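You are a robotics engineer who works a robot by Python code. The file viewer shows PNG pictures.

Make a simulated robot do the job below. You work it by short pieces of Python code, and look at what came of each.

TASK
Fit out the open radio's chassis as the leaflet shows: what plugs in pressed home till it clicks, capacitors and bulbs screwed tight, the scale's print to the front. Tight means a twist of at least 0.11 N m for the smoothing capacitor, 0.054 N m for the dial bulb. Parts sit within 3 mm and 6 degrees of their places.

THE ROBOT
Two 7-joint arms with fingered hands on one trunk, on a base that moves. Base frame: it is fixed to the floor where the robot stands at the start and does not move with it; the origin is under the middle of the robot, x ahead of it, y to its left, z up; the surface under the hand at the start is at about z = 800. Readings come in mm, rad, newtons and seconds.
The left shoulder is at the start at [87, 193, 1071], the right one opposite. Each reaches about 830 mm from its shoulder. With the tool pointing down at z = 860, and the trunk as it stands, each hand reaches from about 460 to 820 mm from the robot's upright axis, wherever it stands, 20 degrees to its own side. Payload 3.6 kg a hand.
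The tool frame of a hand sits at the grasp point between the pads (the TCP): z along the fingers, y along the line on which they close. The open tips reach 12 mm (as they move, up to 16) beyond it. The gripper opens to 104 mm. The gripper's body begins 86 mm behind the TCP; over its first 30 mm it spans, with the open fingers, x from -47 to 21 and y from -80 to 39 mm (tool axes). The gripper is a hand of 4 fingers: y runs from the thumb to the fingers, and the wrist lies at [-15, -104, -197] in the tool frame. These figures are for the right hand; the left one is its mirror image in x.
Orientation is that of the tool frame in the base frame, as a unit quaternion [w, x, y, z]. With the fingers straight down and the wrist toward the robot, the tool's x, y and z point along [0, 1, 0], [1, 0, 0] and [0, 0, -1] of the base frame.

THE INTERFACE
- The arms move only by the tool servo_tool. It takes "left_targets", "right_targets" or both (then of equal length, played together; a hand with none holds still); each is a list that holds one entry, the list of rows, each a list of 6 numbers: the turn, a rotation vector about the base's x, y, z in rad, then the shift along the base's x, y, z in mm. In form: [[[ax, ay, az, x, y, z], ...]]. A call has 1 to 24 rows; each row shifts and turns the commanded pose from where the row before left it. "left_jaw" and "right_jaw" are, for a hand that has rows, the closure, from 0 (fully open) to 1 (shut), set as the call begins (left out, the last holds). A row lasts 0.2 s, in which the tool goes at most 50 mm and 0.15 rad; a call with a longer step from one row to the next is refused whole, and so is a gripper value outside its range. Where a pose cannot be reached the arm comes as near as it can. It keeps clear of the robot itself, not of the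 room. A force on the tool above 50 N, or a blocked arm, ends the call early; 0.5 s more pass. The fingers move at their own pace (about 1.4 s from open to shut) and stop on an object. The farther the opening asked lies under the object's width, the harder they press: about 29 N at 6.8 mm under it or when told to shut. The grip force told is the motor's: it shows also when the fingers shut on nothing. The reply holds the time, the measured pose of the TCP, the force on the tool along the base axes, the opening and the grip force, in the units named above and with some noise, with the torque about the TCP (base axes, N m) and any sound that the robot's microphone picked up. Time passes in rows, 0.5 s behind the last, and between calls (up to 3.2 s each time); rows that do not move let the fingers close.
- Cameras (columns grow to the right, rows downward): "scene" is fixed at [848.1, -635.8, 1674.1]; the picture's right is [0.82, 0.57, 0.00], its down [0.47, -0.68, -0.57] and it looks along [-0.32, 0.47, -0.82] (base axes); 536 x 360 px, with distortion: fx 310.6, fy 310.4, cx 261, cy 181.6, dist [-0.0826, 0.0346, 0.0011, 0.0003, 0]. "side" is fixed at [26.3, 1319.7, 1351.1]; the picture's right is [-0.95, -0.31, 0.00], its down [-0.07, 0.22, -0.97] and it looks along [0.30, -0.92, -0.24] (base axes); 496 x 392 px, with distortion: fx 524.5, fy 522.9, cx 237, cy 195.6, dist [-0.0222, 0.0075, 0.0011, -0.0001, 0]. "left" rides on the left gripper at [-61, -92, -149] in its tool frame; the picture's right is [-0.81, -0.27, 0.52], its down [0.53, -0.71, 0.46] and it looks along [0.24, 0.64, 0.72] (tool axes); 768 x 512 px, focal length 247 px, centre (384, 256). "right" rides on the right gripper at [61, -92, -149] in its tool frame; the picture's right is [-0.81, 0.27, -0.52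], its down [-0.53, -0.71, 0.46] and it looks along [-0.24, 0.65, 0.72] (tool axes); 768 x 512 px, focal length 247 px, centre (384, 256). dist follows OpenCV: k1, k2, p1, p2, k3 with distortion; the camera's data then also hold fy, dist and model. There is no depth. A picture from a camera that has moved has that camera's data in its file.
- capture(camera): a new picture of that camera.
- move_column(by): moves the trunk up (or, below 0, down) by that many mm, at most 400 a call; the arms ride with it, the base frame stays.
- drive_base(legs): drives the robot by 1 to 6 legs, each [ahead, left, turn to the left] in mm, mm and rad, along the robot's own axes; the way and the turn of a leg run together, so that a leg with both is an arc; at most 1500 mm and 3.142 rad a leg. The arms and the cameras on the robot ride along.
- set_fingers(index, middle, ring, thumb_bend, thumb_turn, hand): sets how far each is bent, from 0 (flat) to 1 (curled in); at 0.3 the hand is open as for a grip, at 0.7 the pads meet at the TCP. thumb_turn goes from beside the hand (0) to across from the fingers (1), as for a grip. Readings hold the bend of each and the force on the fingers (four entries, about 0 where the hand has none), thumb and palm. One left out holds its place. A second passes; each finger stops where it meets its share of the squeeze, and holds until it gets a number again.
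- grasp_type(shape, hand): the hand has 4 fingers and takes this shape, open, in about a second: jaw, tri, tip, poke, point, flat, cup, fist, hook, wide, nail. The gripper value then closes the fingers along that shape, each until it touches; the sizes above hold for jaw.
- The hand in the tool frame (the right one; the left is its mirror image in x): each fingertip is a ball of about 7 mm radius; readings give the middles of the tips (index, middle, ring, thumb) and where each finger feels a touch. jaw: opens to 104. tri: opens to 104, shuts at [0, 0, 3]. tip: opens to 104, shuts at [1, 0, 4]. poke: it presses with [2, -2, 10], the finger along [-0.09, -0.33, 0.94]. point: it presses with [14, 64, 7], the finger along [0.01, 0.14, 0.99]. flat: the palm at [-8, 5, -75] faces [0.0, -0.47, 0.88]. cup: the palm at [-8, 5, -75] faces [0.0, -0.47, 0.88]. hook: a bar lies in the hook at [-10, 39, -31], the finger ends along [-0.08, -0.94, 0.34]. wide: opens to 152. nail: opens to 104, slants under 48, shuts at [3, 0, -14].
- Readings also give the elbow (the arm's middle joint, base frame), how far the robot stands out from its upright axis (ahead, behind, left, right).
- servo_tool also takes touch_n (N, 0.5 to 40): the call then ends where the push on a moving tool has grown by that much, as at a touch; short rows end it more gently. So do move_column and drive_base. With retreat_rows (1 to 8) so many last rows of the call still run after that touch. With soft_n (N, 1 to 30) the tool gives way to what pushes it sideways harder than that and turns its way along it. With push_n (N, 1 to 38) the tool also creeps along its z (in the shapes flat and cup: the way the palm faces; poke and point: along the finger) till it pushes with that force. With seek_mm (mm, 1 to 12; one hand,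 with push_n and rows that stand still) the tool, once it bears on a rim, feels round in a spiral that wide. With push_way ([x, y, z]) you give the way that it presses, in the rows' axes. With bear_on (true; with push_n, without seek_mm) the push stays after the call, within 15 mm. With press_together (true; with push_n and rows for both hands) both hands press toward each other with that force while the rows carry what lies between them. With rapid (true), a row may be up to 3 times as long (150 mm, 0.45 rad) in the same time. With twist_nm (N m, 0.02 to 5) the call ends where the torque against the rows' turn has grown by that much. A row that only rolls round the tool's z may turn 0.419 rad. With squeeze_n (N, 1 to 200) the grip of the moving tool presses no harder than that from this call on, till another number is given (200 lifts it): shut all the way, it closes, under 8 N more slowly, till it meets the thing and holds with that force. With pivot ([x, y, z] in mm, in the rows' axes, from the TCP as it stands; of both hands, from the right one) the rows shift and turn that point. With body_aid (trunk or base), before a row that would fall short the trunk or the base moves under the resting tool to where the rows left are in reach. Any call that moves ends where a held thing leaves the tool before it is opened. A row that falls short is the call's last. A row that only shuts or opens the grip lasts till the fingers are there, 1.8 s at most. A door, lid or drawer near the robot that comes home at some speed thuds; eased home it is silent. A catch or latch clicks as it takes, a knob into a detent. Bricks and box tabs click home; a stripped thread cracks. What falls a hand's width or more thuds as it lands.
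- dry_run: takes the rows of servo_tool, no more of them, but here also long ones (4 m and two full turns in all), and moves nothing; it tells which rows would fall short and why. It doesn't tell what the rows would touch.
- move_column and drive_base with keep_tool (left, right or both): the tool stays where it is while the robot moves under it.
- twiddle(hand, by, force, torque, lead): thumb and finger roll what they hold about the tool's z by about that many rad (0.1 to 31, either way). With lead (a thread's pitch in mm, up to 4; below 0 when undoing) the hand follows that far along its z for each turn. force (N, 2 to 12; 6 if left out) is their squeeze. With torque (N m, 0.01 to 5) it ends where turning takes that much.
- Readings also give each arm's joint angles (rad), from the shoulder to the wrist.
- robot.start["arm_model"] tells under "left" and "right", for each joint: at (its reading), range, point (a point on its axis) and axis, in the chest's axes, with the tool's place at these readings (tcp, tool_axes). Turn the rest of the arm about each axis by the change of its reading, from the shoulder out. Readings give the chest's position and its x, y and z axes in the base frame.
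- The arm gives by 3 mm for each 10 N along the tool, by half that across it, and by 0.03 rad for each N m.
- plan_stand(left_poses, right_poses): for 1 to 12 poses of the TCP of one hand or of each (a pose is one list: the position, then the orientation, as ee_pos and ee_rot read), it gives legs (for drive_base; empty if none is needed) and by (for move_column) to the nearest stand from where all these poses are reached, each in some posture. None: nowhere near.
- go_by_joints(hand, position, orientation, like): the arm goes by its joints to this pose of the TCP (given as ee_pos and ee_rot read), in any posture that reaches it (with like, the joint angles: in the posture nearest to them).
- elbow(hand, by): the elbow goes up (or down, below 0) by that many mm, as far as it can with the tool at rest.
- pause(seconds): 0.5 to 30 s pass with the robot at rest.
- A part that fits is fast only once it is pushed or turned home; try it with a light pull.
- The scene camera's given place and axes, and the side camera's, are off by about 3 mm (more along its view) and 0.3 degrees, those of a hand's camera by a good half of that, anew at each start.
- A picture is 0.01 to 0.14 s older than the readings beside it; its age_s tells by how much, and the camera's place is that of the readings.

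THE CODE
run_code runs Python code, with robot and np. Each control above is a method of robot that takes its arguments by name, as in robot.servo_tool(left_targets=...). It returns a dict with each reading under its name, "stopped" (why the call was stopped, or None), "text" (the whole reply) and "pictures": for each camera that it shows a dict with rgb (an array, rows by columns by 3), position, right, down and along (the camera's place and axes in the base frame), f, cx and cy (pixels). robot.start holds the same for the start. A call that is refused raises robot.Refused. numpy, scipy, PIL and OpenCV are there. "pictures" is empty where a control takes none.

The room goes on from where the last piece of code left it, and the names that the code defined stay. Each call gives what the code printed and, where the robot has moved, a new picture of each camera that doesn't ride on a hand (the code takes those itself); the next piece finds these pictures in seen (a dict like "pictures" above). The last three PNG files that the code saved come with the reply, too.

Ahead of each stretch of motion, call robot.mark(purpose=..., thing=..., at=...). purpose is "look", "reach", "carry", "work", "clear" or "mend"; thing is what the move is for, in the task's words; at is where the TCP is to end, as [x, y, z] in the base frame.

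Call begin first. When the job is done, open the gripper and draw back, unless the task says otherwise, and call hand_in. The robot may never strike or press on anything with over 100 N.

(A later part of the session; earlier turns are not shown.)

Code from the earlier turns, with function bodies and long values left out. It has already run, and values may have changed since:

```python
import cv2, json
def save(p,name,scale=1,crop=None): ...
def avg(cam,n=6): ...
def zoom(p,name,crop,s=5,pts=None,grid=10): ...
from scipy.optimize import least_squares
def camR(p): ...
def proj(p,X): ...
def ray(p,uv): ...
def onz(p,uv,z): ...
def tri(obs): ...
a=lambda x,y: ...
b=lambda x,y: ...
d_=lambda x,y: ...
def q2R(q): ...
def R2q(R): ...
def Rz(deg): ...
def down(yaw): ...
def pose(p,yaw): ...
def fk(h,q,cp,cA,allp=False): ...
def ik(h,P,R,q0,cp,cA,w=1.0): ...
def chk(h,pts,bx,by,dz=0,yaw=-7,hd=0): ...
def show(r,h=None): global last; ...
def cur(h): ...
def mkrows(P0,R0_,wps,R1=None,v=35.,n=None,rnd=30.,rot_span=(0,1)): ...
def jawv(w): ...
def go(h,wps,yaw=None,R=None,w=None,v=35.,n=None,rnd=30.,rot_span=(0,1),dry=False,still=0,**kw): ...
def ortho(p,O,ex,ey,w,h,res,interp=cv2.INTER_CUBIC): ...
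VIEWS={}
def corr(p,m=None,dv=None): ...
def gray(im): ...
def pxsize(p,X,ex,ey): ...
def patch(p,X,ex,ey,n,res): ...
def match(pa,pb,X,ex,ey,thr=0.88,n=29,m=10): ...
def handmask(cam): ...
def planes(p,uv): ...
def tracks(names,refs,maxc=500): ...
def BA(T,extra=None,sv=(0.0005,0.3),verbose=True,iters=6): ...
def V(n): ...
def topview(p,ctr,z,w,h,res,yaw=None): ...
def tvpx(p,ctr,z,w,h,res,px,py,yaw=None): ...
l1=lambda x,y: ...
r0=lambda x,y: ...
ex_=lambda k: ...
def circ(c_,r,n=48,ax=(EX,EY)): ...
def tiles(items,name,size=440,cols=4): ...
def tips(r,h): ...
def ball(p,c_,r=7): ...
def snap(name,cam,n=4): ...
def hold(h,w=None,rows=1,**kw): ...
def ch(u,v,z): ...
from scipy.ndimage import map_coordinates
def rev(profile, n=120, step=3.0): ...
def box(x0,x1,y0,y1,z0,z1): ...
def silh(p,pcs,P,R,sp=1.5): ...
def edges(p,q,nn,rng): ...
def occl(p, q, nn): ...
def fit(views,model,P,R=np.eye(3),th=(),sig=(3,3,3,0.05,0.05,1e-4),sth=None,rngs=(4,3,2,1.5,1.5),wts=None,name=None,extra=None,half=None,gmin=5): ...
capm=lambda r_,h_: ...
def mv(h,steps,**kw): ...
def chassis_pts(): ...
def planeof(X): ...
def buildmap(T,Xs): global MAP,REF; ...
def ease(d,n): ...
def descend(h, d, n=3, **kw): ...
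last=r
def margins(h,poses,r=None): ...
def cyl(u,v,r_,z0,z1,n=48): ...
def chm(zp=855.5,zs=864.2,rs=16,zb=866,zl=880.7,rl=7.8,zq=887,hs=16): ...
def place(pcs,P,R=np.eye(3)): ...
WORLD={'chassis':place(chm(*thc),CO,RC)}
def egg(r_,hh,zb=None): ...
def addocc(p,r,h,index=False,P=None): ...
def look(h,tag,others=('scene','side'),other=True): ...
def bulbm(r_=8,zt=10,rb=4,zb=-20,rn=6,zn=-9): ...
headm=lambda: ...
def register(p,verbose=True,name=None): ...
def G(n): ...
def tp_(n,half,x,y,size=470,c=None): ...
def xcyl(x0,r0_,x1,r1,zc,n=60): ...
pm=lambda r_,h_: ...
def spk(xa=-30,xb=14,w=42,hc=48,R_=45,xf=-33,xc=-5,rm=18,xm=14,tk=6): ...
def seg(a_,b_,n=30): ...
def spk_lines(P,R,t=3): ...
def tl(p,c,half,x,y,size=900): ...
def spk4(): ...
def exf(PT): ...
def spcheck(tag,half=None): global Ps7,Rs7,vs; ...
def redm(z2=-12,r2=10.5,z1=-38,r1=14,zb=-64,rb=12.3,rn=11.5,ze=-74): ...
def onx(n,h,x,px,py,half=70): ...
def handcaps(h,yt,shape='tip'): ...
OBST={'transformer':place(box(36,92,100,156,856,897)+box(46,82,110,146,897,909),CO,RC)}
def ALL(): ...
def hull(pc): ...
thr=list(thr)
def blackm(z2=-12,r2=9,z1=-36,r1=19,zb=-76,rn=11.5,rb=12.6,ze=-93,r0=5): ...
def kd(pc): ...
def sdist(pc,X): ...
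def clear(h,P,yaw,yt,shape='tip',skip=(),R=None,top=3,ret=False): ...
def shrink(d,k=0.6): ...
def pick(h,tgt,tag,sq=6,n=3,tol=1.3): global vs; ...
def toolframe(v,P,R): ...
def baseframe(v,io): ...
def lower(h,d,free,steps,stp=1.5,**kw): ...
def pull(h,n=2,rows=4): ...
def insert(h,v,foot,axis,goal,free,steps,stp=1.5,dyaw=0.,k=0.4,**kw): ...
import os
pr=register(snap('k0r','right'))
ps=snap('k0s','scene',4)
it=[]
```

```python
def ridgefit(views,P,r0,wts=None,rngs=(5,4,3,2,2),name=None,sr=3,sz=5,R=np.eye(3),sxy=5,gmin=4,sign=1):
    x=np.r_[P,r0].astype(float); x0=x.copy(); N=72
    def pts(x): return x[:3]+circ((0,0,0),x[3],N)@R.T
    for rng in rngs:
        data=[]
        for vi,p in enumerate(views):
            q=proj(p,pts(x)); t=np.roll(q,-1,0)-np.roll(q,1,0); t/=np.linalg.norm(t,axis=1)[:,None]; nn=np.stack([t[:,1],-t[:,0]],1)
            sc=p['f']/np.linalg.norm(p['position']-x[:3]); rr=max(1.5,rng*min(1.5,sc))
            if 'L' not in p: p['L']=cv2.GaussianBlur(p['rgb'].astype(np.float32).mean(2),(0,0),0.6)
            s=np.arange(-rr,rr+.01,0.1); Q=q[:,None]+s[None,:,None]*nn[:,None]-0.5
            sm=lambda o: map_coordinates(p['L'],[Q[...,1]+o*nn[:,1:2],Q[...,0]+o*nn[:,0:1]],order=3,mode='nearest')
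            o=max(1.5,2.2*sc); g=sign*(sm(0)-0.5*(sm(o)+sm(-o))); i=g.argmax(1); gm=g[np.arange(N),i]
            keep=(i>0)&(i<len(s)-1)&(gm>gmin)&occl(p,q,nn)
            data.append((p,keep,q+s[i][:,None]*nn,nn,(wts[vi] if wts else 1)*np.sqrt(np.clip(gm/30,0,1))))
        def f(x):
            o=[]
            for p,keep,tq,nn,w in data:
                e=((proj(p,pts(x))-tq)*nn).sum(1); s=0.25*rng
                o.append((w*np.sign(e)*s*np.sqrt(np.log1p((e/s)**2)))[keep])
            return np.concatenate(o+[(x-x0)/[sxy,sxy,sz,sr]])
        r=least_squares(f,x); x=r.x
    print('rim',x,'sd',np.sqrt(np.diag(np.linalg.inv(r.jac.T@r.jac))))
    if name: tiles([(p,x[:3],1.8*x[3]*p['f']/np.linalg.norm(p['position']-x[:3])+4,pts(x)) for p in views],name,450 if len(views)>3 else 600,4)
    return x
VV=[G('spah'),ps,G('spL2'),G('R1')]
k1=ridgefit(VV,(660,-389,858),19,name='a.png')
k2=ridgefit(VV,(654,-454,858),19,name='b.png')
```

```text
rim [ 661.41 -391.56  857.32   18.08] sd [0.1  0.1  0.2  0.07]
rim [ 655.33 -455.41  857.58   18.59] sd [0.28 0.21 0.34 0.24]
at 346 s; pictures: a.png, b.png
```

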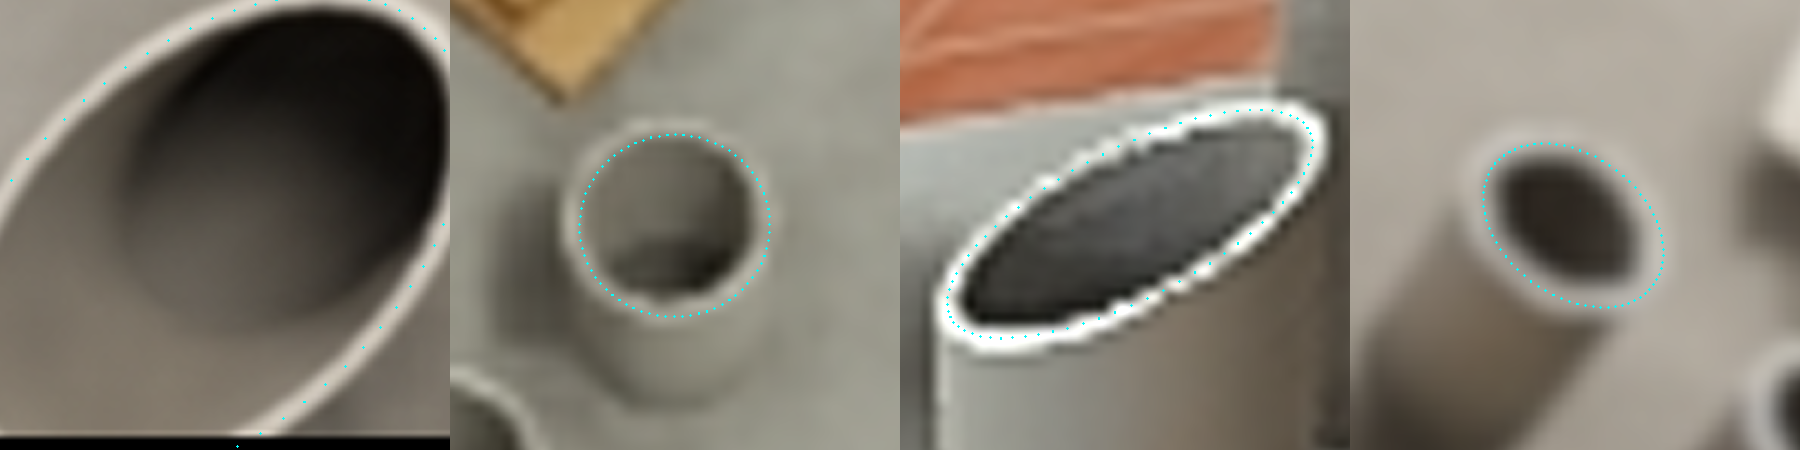

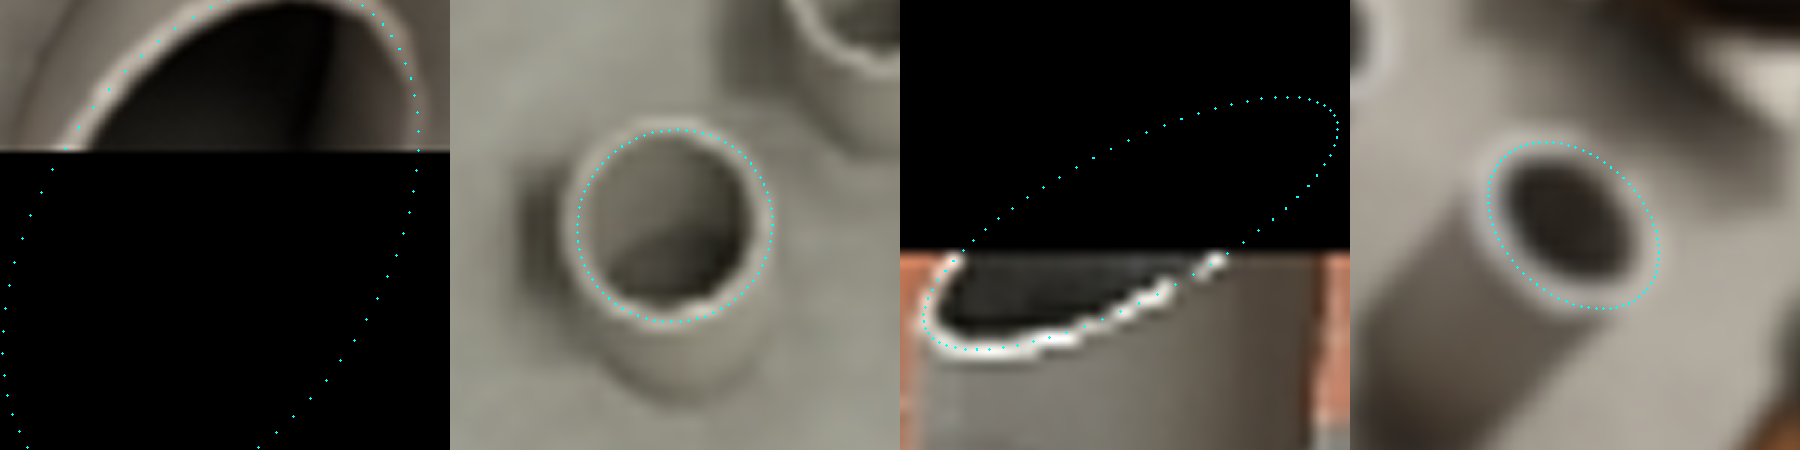

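```python
OBST['k1']=cyl(k1[0],k1[1],19.2,800.5,857.4); OBST['k2']=cyl(k2[0],k2[1],19.2,800.5,857.4)
for v,sk in((0,'red2'),(92,'red1')):
    print('v',v)
    for yaw in(-7,5,15,25,35,45,55,65):
        clear('right',ch(-2,v,904.5),yaw,32,'tri',skip=())
margins('right',[(661,-392,880,10),(661,-392,847,10),(661,-392,847,20),(655,-455,847,10),(655,-455,847,20),(600,-330,1030,25),tuple(ch(-2,0,1000))+(40,),tuple(ch(-2,0,904))+(40,),tuple(ch(-2,92,1000))+(30,),tuple(ch(-2,92,904))+(30,)])
```

```text
v 0
  yaw -7 yt 32 [(-4.4, 'cap2', 'middle'), (10.8, 'red2', 'thumb'), (27.5, 'cap1', 'index')]
  yaw 5 yt 32 [(-6.7, 'cap2', 'middle'), (10.8, 'red2', 'thumb'), (19.7, 'cap1', 'index')]
  yaw 15 yt 32 [(-2.8, 'cap2', 'middle'), (10.8, 'red2', 'thumb'), (15.6, 'cap1', 'index')]
  yaw 25 yt 32 [(3.9, 'cap2', 'ring'), (10.8, 'red2', 'thumb'), (14.3, 'cap1', 'index')]
  yaw 35 yt 32 [(2.8, 'cap2', 'ring'), (10.8, 'red2', 'thumb'), (15.9, 'cap1', 'middle')]
  yaw 45 yt 32 [(4.4, 'cap2', 'ring'), (10.8, 'red2', 'thumb'), (14.1, 'cap1', 'middle')]
  yaw 55 yt 32 [(8.4, 'cap2', 'ring'), (10.8, 'red2', 'thumb'), (15.6, 'cap1', 'middle')]
  yaw 65 yt 32 [(10.8, 'red2', 'thumb'), (12.8, 'cap2', 'ring'), (20.0, 'cap1', 'middle')]
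v 92
  yaw -7 yt 32 [(0.0, 'transformer', 'index'), (8.6, 'cap1', 'middle'), (10.7, 'red1', 'thumb')]
  yaw 5 yt 32 [(2.1, 'transformer', 'index'), (10.7, 'red1', 'thumb'), (11.9, 'cap1', 'ring')]
  yaw 15 yt 32 [(0.3, 'transformer', 'middle'), (10.8, 'red1', 'thumb'), (12.9, 'cap1', 'ring')]
  yaw 25 yt 32 [(0.3, 'transformer', 'middle'), (10.7, 'red1', 'thumb'), (16.0, 'cap1', 'ring')]
  yaw 35 yt 32 [(2.2, 'transformer', 'middle'), (10.7, 'red1', 'thumb'), (18.8, 'bulb1', 'thumb')]
  yaw 45 yt 32 [(5.1, 'transformer', 'middle'), (10.8, 'red1', 'thumb'), (19.6, 'bulb1', 'thumb')]
  yaw 55 yt 32 [(8.8, 'transformer', 'middle'), (10.7, 'red1', 'thumb'), (22.5, 'bulb1', 'thumb')]
  yaw 65 yt 32 [(10.7, 'red1', 'thumb'), (13.3, 'transformer', 'middle'), (26.5, 'cap1', 'ring')]
(661, -392, 880, 10) err 0 margin 0.09 [ 2.2   0.61 -1.59  0.97 -1.69  0.95 -2.91]
(661, -392, 847, 10) err 0 margin 0.10 [ 2.16  0.61 -1.63  0.97 -1.69  0.88 -2.9 ]
(661, -392, 847, 20) err 22 margin 0.00 [ 2.22  0.65 -1.76  1.07 -1.57  0.78 -3.  ]
(655, -455, 847, 10) err 8 margin 0.00 [ 2.2   0.71 -1.73  0.98 -1.57  0.82 -3.  ]
(655, -455, 847, 20) err 41 margin 0.00 [ 2.26  0.77 -1.84  1.14 -1.57  0.74 -3.  ]
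(600, -330, 1030, 25) err 1 margin 0.00 [ 2.41  0.65 -1.45  1.2  -1.57  1.25 -3.  ]
(np.float64(477.7277671258226), np.float64(-164.77306447123436), np.float64(1000.0), 40) err 0 margin 0.37 [ 2.33  0.58 -1.36  1.75 -1.69  1.27 -2.63]
(np.float64(477.7277671258226), np.float64(-164.77306447123436), np.float64(904.0), 40) err 0 margin 0.45 [ 2.23  0.62 -1.54  1.83 -1.85  1.07 -2.55]
(np.float64(488.88685581090664), np.float64(-73.45233988081935), np.float64(1000.0), 30) err 0 margin 0.60 [ 2.36  0.28 -1.41  1.57 -1.84  1.33 -2.33]
(np.float64(488.88685581090664), np.float64(-73.45233988081935), np.float64(904.0), 30) err 0 margin 0.71 [ 2.2   0.31 -1.49  1.66 -2.03  1.22 -2.25]
at 346 s; pictures: none, as the robot has not moved
```

```python
OBST['scale']=place(box(-2,2,-76,76,800,851),np.array([601,-277,0.]),Rz(-4.6))
for v,sk in((0,'red2'),(92,'red1')):
    print('v',v)
    for yaw in(-65,-55,-45,-35,-25,50):
        clear('right',ch(-2,v,905.5),yaw,32,'tri',skip=())
for yaw in (-25,-15,-5):
    clear('right',(k1[0],k1[1],849),yaw,36,'tri',skip=('k1',))
margins('right',[(661,-392,880,-15),(661,-392,847,-15),(655,-455,847,-15),(600,-330,1030,-20)]+[tuple(ch(-2,v,z).round())+(y,) for v in (0,92) for z in (1010,904) for y in (-45,50)])
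```

```text
v 0
  yaw -65 yt 32 [(10.7, 'red2', 'thumb'), (20.3, 'bulb1', 'thumb'), (22.1, 'cap2', 'index')]
  yaw -55 yt 32 [(10.7, 'red2', 'thumb'), (14.3, 'cap2', 'index'), (17.7, 'bulb1', 'thumb')]
  yaw -45 yt 32 [(6.7, 'cap2', 'index'), (10.7, 'red2', 'thumb'), (17.3, 'bulb1', 'thumb')]
  yaw -35 yt 32 [(-0.5, 'cap2', 'index'), (10.7, 'red2', 'thumb'), (19.2, 'bulb1', 'thumb')]
  yaw -25 yt 32 [(-5.5, 'cap2', 'index'), (10.7, 'red2', 'thumb'), (22.9, 'bulb1', 'thumb')]
  yaw 50 yt 32 [(6.1, 'cap2', 'ring'), (10.7, 'red2', 'thumb'), (14.5, 'cap1', 'middle')]
v 92
  yaw -65 yt 32 [(8.9, 'cap1', 'index'), (10.7, 'red1', 'thumb'), (26.5, 'transformer', 'index')]
  yaw -55 yt 32 [(4.1, 'cap1', 'index'), (10.7, 'red1', 'thumb'), (21.0, 'transformer', 'index')]
  yaw -45 yt 32 [(2.8, 'cap1', 'index'), (10.7, 'red1', 'thumb'), (15.3, 'transformer', 'index')]
  yaw -35 yt 32 [(4.5, 'cap1', 'middle'), (9.7, 'transformer', 'index'), (10.7, 'red1', 'thumb')]
  yaw -25 yt 32 [(2.5, 'cap1', 'middle'), (4.4, 'transformer', 'index'), (10.7, 'red1', 'thumb')]
  yaw 50 yt 32 [(7.2, 'transformer', 'middle'), (10.7, 'red1', 'thumb'), (21.4, 'bulb1', 'thumb')]
  yaw -25 yt 36 [(23.0, 'scale', 'thumb'), (23.3, 'k2', 'ring')]
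  yaw -15 yt 36 [(25.3, 'k2', 'ring'), (26.3, 'scale', 'thumb')]
  yaw -5 yt 36 [(26.4, 'k2', 'ring'), (31.9, 'scale', 'thumb')]
(661, -392, 880, -15) err 0 margin 0.68 [ 2.14  0.56 -1.47  1.05 -2.1   1.17 -2.32]
(661, -392, 847, -15) err 0 margin 0.76 [ 2.18  0.56 -1.68  1.05 -2.    1.04 -2.24]
(655, -455, 847, -15) err 0 margin 0.62 [ 2.17  0.67 -1.65  1.03 -1.96  0.99 -2.38]
(600, -330, 1030, -20) err 0 margin 0.47 [ 2.44  0.54 -1.48  1.29 -1.98  1.54 -2.09]
(np.float64(478.0), np.float64(-165.0), np.float64(1010.0), -45) err 0 margin 0.24 [ 2.7   0.17 -1.81  1.52 -1.62  1.77 -1.13]
(np.float64(478.0), np.float64(-165.0), np.float64(1010.0), 50) err 0 margin 0.13 [ 2.28  0.57 -1.28  1.67 -1.6   1.29 -2.88]
(np.float64(478.0), np.float64(-165.0), np.float64(904.0), -45) err 0 margin 0.34 [ 2.53  0.17 -1.9   1.62 -1.76  1.67 -0.96]
(np.float64(478.0), np.float64(-165.0), np.float64(904.0), 50) err 0 margin 0.19 [ 2.23  0.63 -1.55  1.78 -1.7   1.   -2.82]
(np.float64(489.0), np.float64(-73.0), np.float64(1010.0), -45) err 0 margin 0.22 [ 2.66 -0.14 -1.8   1.15 -1.6   1.78 -1.19]
(np.float64(489.0), np.float64(-73.0), np.float64(1010.0), 50) err 0 margin 0.21 [ 2.34  0.3  -1.35  1.48 -1.65  1.24 -2.8 ]
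(np.float64(489.0), np.float64(-73.0), np.float64(904.0), -45) err 0 margin 0.27 [ 2.48 -0.13 -1.87  1.27 -1.73  1.69 -1.03]
(np.float64(489.0), np.float64(-73.0), np.float64(904.0), 50) err 0 margin 0.30 [ 2.27  0.35 -1.59  1.59 -1.74  0.98 -2.7 ]
at 346 s; pictures: none, as the robot has not moved
```

```python
it=[]
VO=[G('r1ah'),G('r2ah'),G('b2ah'),G('b1ah'),G('v0h'),G('r1b2h')]
for p in VO:
    c=np.array([519,90,850.]); d=np.linalg.norm(p['position']-c)
    it.append((p,c,95*p['f']/d,None)); print(p['position'])
tiles(it,'a.png',600,3)
```

```text
[ 318.69   53.97 1041.34]
[ 496.16   24.24 1042.36]
[ 267.23 -399.29 1007.31]
[ 274.12 -343.78 1010.35]
[ 302.17   95.42 1113.72]
[ 318.16   54.13 1019.2 ]
at 346 s; pictures: a.png
```

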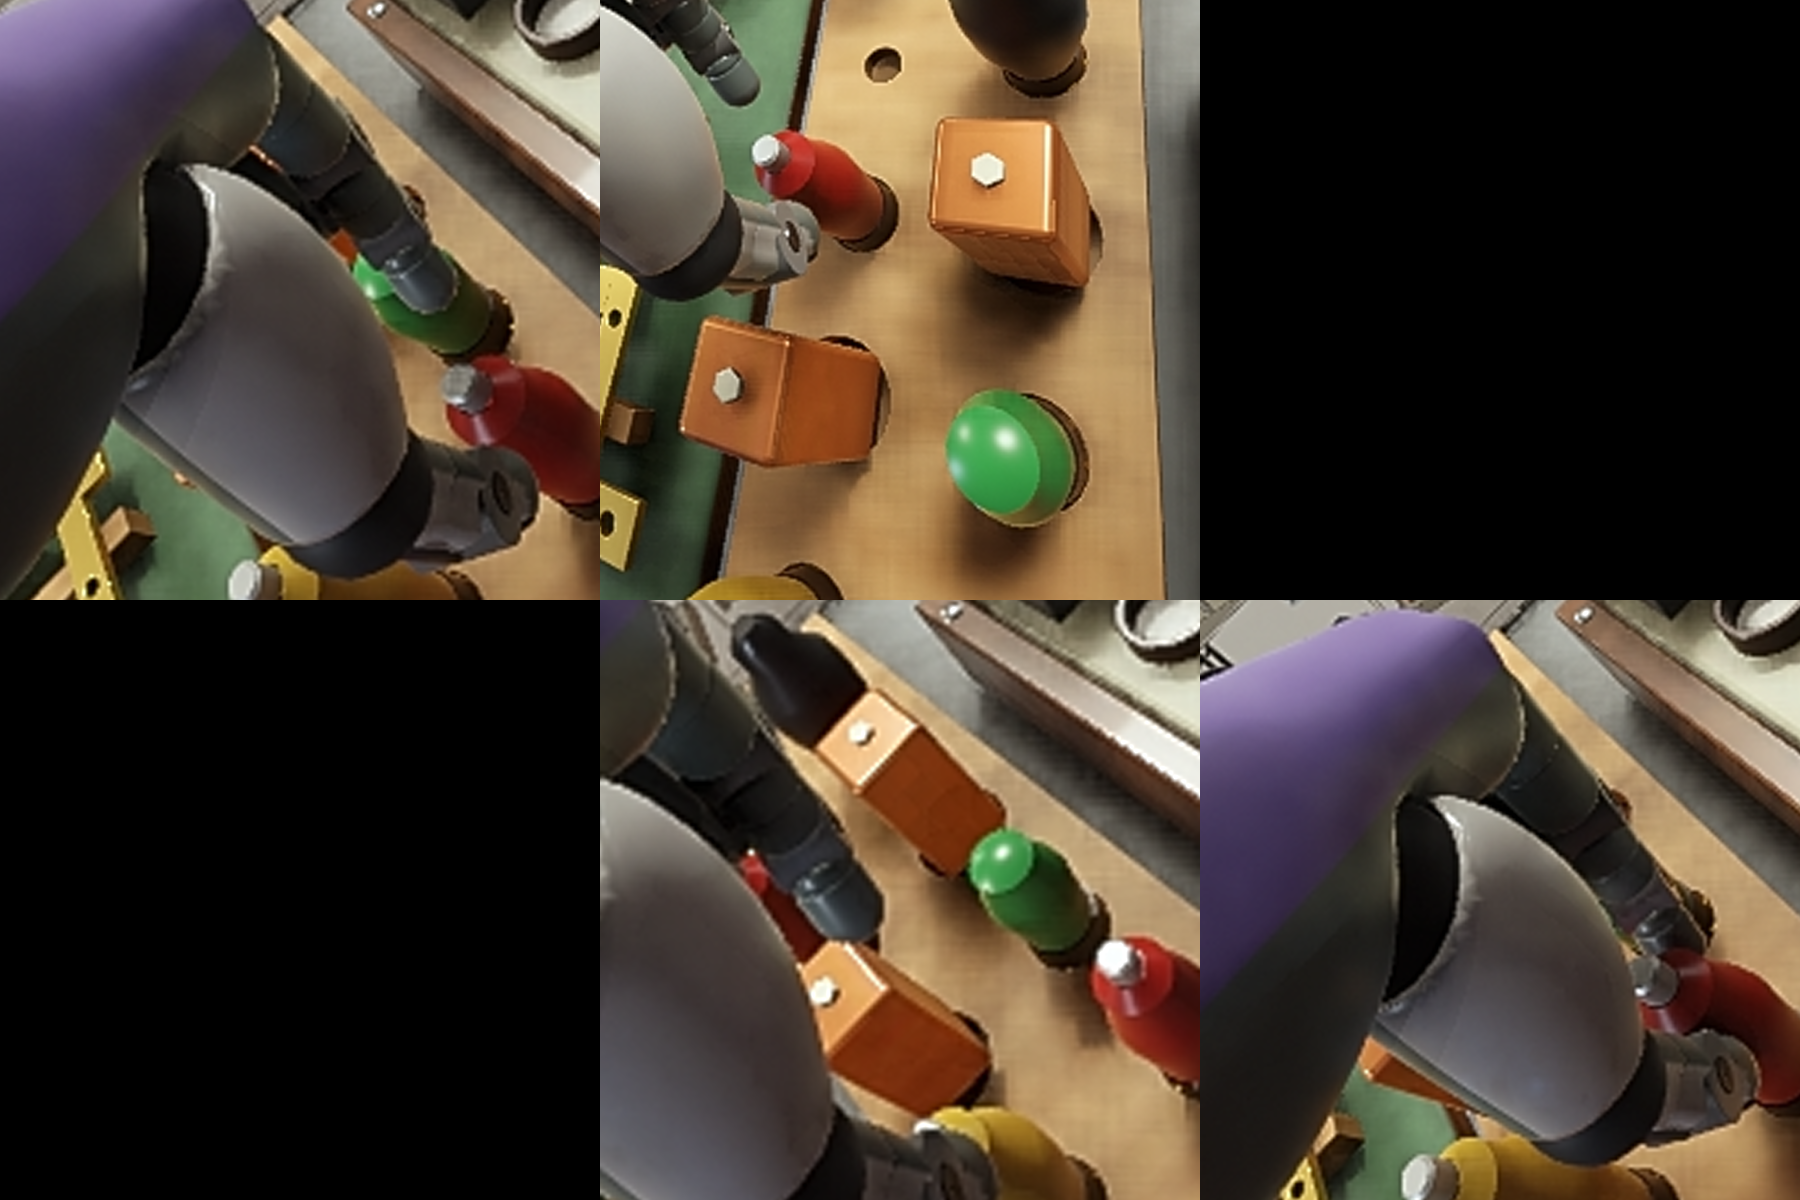

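```python
def orm(a=13.,h=75.,c=1.0):
    pts=[]
    for z,aa in((0,a-c*0.6),(-c,a),(-h,a)):
        for sx in(-1,1):
            for sy in(-1,1): pts+=[(sx*aa,sy*(aa-c),z),(sx*(aa-c),sy*aa,z)]
    return [np.array(pts,float)]
VO=[G('r2ah'),G('v0h'),G('r2b2h')]
oa=fit(VO,lambda a:orm(a,68),(545,56.4,881),Rz(-7),th=(13.5,),sth=(2,),sig=(3,3,3,0.02,0.02,0.2),name='a.png')
ob=fit(VO,lambda a:orm(a,68),(493,123.3,881),Rz(-7),th=(13.5,),sth=(2,),sig=(3,3,3,0.02,0.02,0.2),name='b.png')
```

```text
P [544.59  56.63 881.4 ] axis [-0.009, -0.002, 1.0] yaw -7.3 th [14.33] sd [0.2  0.14 0.51] [0.14 0.16 0.33] [0.07]
P [492.87 123.18 881.28] axis [-0.006, -0.002, 1.0] yaw -7.4 th [14.39] sd [0.09 0.24 0.29] [0.24 0.14 0.37] [0.07]
at 346 s; pictures: a.png, b.png
```

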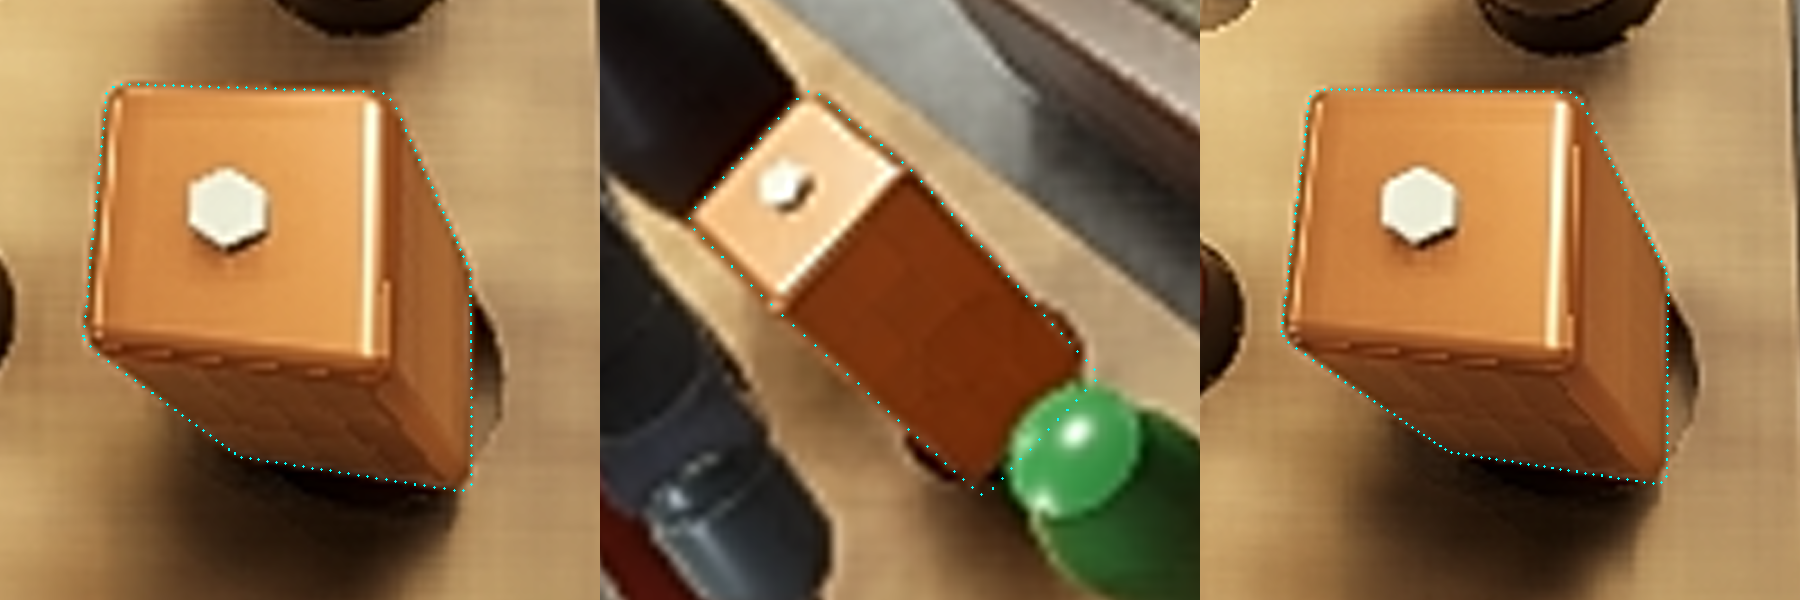

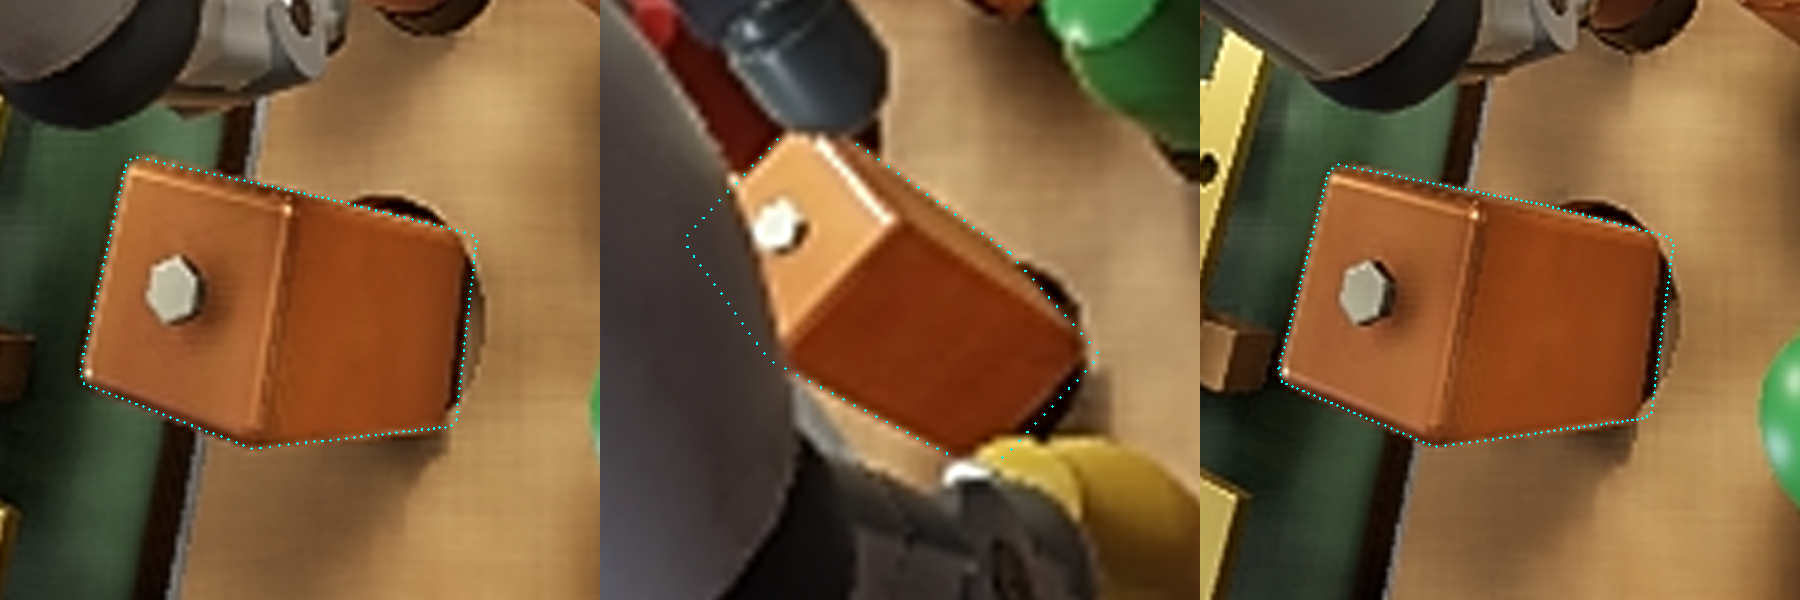

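```python
robot.mark(purpose='clear',thing='red valve',at=[440,110,965])
r=hold('left',w=35)
P,_=cur('left')
r=go('left',[P+[0,0,55],(455,40,980),(440,110,965)],yaw=-25,rnd=22,rot_span=(0.3,1))
robot.mark(purpose='reach',thing='shielding can',at=[661,-392,849])
r=robot.grasp_type(shape='tri',hand='right'); show(r,'right')
r=go('right',[(635,-392,940),(661.4,-391.6,874)],yaw=0,w=58,rnd=50,v=40,squeeze_n=8)
vs=look('right','k1a',others=('scene',),other=False)
kk=ridgefit([vs[0],G('spah'),vs[1],G('spL2')],k1[:3],18.1,wts=[1,0.5,0.3,0.5],name='a.png',sr=0.2,sz=0.5)
save(vs[0],'b.png',2)
```

```text
left pos [488.4, -76.0, 923.8] yaw -10.2 z [0.036, 0.007, -0.999] F [0.1, 0.7, -0.3] M [0.02, -0.01, 0.05] w 35.0 g 0.1 ff [0.0, 0.0, 0.0, 0.0, 0.0, 0.1]
t 347.0 stopped: None | left joints allow a turn about the tool's z of: [3.142, -2.618]
left pos [438.8, 109.3, 964.3] yaw -24.9 z [0.002, -0.006, -1.0] F [0.0, -0.7, -0.2] M [0.01, 0.02, -0.01] w 35.6 g 0.0 ff [0.0, 0.1, 0.0, 0.1, 0.1, 0.0]
t 349.3 stopped: None | left joints allow a turn about the tool's z of: [2.967, -2.967]
right pos [400.0, -401.3, 975.5] yaw 19.8 z [0.006, -0.002, -1.0] F [-0.5, -1.1, -0.1] M [0.04, -0.01, 0.03] w 97.2 g 0.1 ff [0.1, 0.0, 0.0, 0.0, 0.0, 0.0]
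t 350.2 stopped: None | 
right pos [659.2, -390.6, 872.0] yaw 0.2 z [-0.003, -0.0, -1.0] F [-0.1, 0.1, 0.5] M [0.0, -0.05, 0.0] w 58.0 g 0.0 ff [0.1, 0.0, 0.0, 0.1, 0.1, 0.0]
t 352.7 stopped: None | right joints allow a turn about the tool's z of: [1.222, -0.175]
reg right TCP true [ 658.32 -391.39  873.47] d [-0.88 -0.79  1.47] toolz [-0.005, -0.0, -1.0] yaw 0.1
rim [ 661.16 -390.17  857.65   18.26] sd [0.25 0.23 0.35 0.12]
at 353 s; pictures: scene, side, a.png, b.png
```

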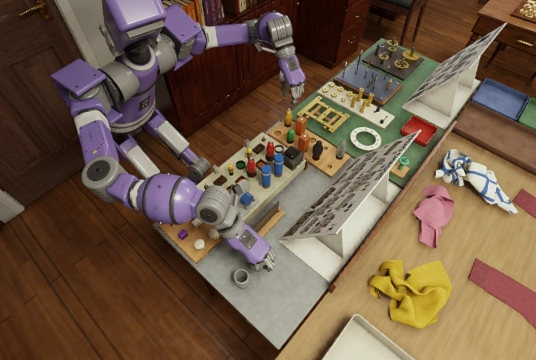

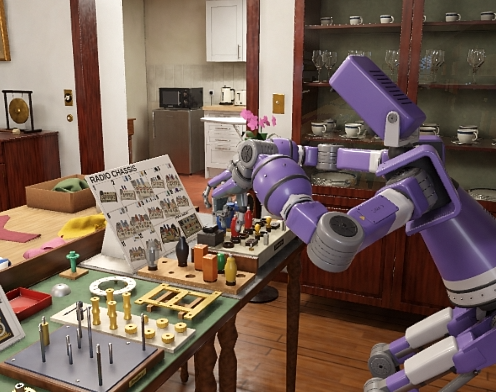

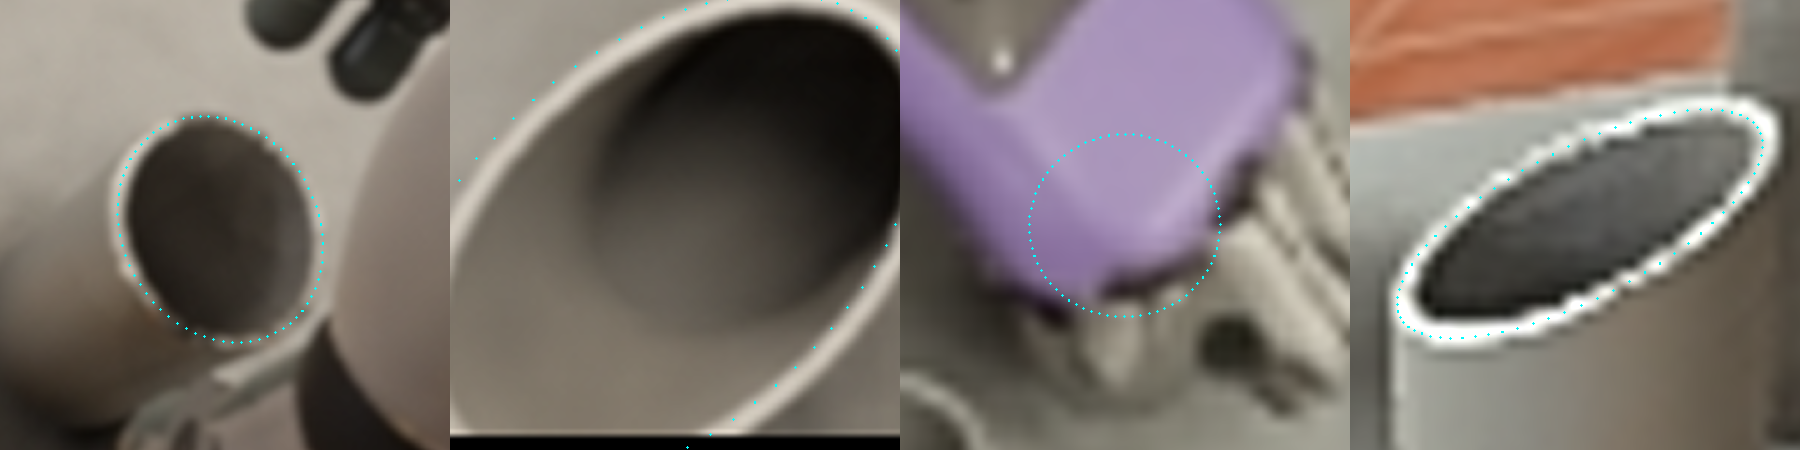

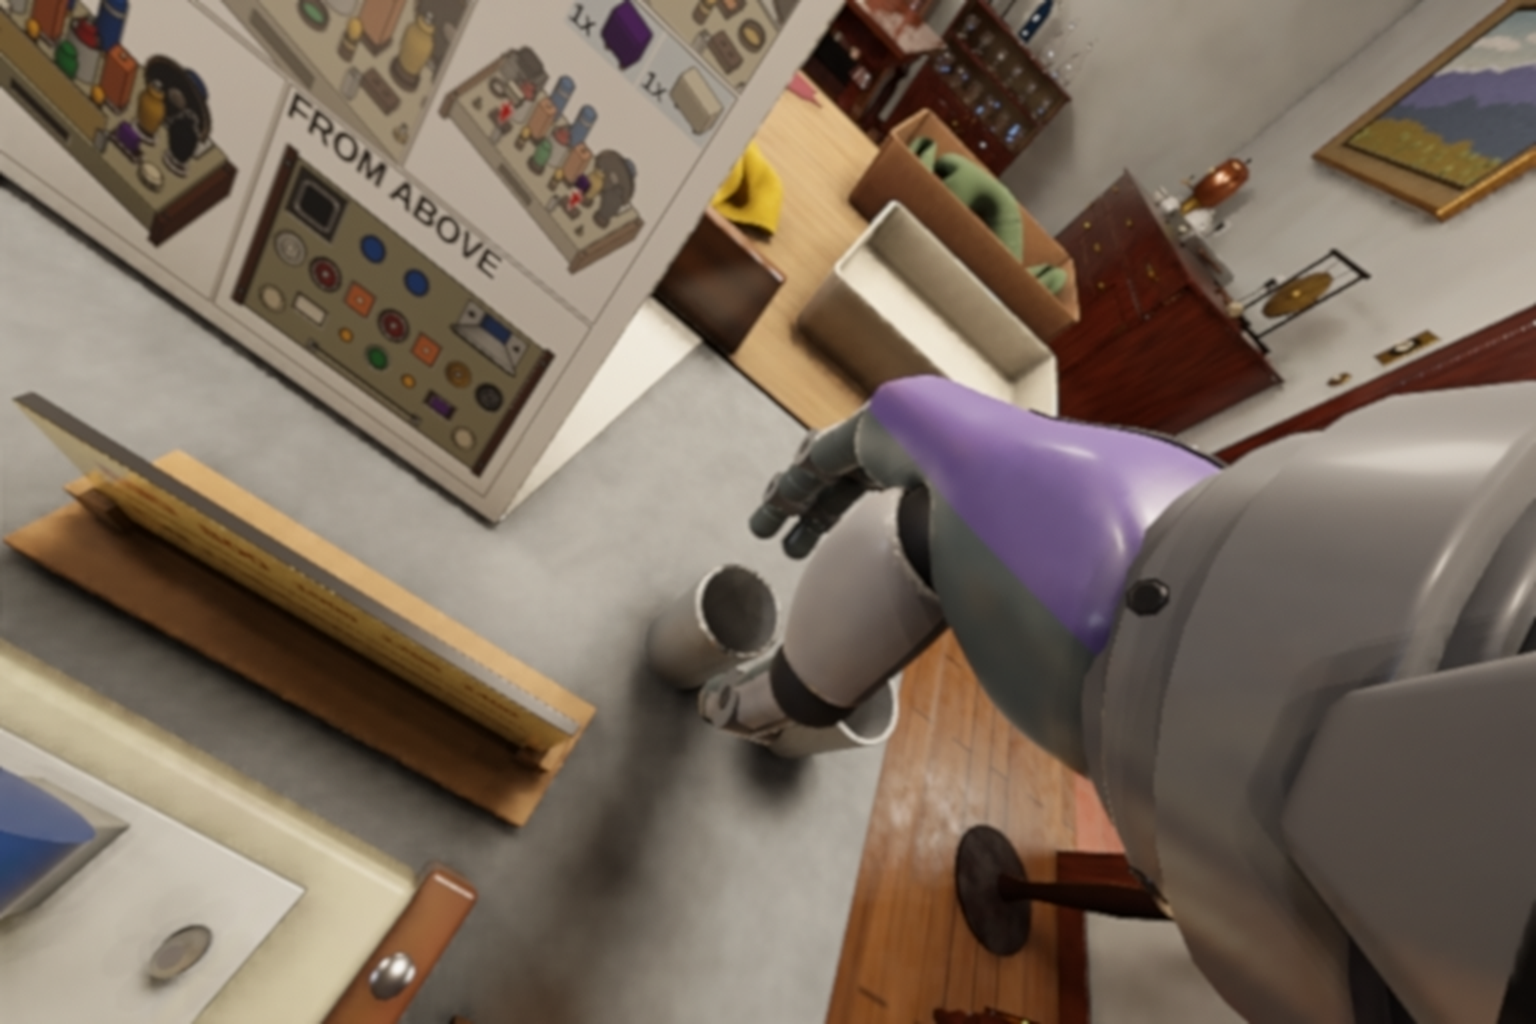

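```python
r=pick('right',(660.4,-390.0,848),'k1b',sq=8)
kk=ridgefit([vs[0]],kk[:3],18.1,name='a.png',sr=0.1,sz=0.3)
print(toolframe(vs[0],kk[:3],np.eye(3))[0])
zoom(vs[0],'b.png',(300,240,460,380),7)
```

```text
right pos [660.3, -391.5, 847.0] yaw -0.0 z [-0.001, -0.001, -1.0] F [0.8, 1.0, 0.6] M [0.02, -0.02, 0.03] w 58.0 g 0.0 ff [0.0, 0.0, 0.1, 0.0, 0.0, 0.0]
t 353.6 stopped: None | right joints allow a turn about the tool's z of: [1.047, -0.175]
reg right TCP true [ 660.68 -389.79  848.46] d [0.38 1.71 1.46] toolz [-0.002, -0.002, -1.0] yaw 0.1
left over [-0.28 -0.21 -0.46]
right pos [660.6, -391.2, 847.2] yaw -0.0 z [-0.001, -0.001, -1.0] F [-0.6, 0.2, -0.5] M [-0.01, 0.02, 0.0] w 33.8 g 7.5 ff [2.6, 2.7, 0.1, 0.1, 5.3, 0.0]
t 355.1 stopped: None | right joints allow a turn about the tool's z of: [1.047, -0.175]
[[8.3, 21.3, 4.6], [-8.3, 22.2, 3.3], [-25.3, -7.1, -58.1], [-0.4, -24.8, 3.0]]
reg right TCP true [ 660.99 -389.54  848.69] d [0.39 1.66 1.49] toolz [-0.002, -0.002, -1.0] yaw 0.1
rim [ 661.71 -389.27  857.67   18.12] sd [0.3  0.25 0.3  0.1 ]
[ 0.25  0.71 -8.98]
at 355 s; pictures: scene, side, a.png, b.png
```

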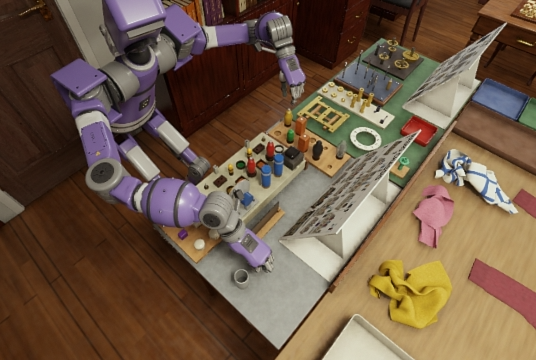

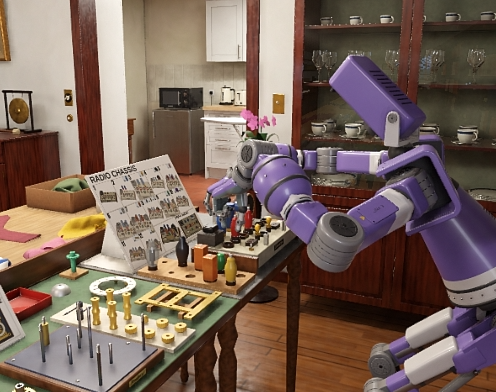

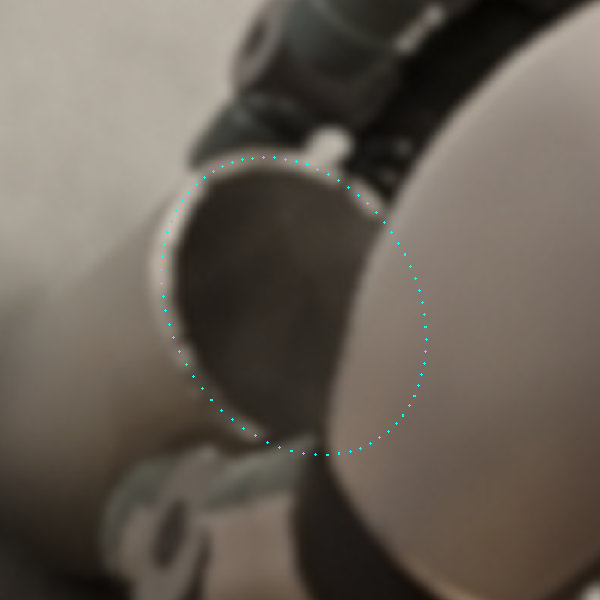

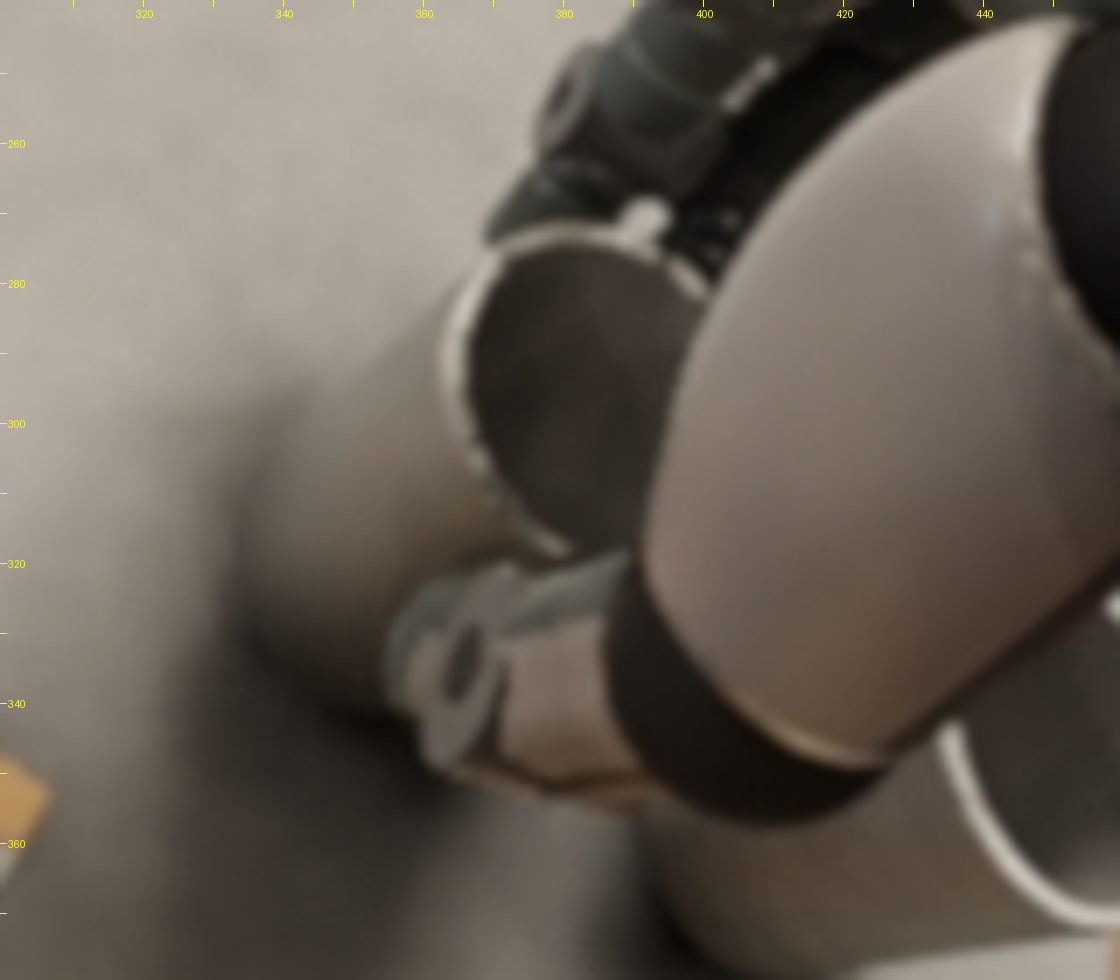

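```python
io=toolframe(vs[0],kk[:3],np.eye(3)); del OBST['k1']
pl=register(snap('k1pl','left')); ps=snap('k1ps','scene',3)
rv1=fit([pl,ps],redm(*thr,ze=-72),ch(-2,92,939),name='a.png'); print(ch(-2,92,939))
rv0=fit([pl,ps],redm(*thr,ze=-72),ch(-2,0,939),name='b.png'); print(ch(-2,0,939))
robot.mark(purpose='carry',thing='shielding can',at=[float(x) for x in ch(-2,92,905)])
T=ch(-2,92,995)
r=go('right',[(660,-391,900),(640,-370,1022),(505,-115,1022),T],yaw=48,rnd=45,v=32,rot_span=(0.3,0.95))
vs=look('right','k1c')
canm=lambda r_=19.1,h=57: cyl(0,0,r_,0,-h,90)
P,R=baseframe(vs[0],io); R=R@np.eye(3); print(P,R[:,2])
o=fit(vs[:3],canm,P,np.eye(3),th=(19.1,57),sth=(0.3,0.5),name='c.png')
```

```text
reg left TCP true [440.67 110.02 963.26] d [ 1.57  0.92 -0.84] toolz [0.001, -0.007, -1.0] yaw -24.9
P [490.21 -74.22 939.06] axis [0.055, -0.046, 0.997] yaw 0.1 th [] sd [0.8  0.85 0.76] [0.77 0.82 0.01] []
[488.89 -73.45 939.  ]
P [ 478.67 -167.06  938.58] axis [0.032, -0.051, 0.998] yaw 0.0 th [] sd [0.67 1.13 0.7 ] [1.29 0.82 0.01] []
[ 477.73 -164.77  939.  ]
right pos [491.0, -72.0, 997.6] yaw 47.9 z [0.001, 0.004, -1.0] F [-0.3, 1.0, -0.8] M [0.02, 0.0, 0.01] w 33.1 g 7.5 ff [3.5, 3.7, 0.0, 0.0, 7.0, 0.0]
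t 359.9 stopped: None | right joints allow a turn about the tool's z of: [2.094, -0.175]
reg right TCP true [489.54 -72.23 997.08] d [-1.46 -0.23 -0.52] toolz [0.002, 0.003, -1.0] yaw 47.8
[ 489.82  -71.56 1006.06] [-0.   -0.01  1.  ]
P [ 490.21  -71.35 1005.87] axis [0.009, 0.012, 1.0] yaw -0.0 th [19.43 56.46] sd [0.39 0.23 0.22] [0.36 0.55 0.01] [0.12 0.29]
at 360 s; pictures: scene, side, a.png, b.png, c.png
```

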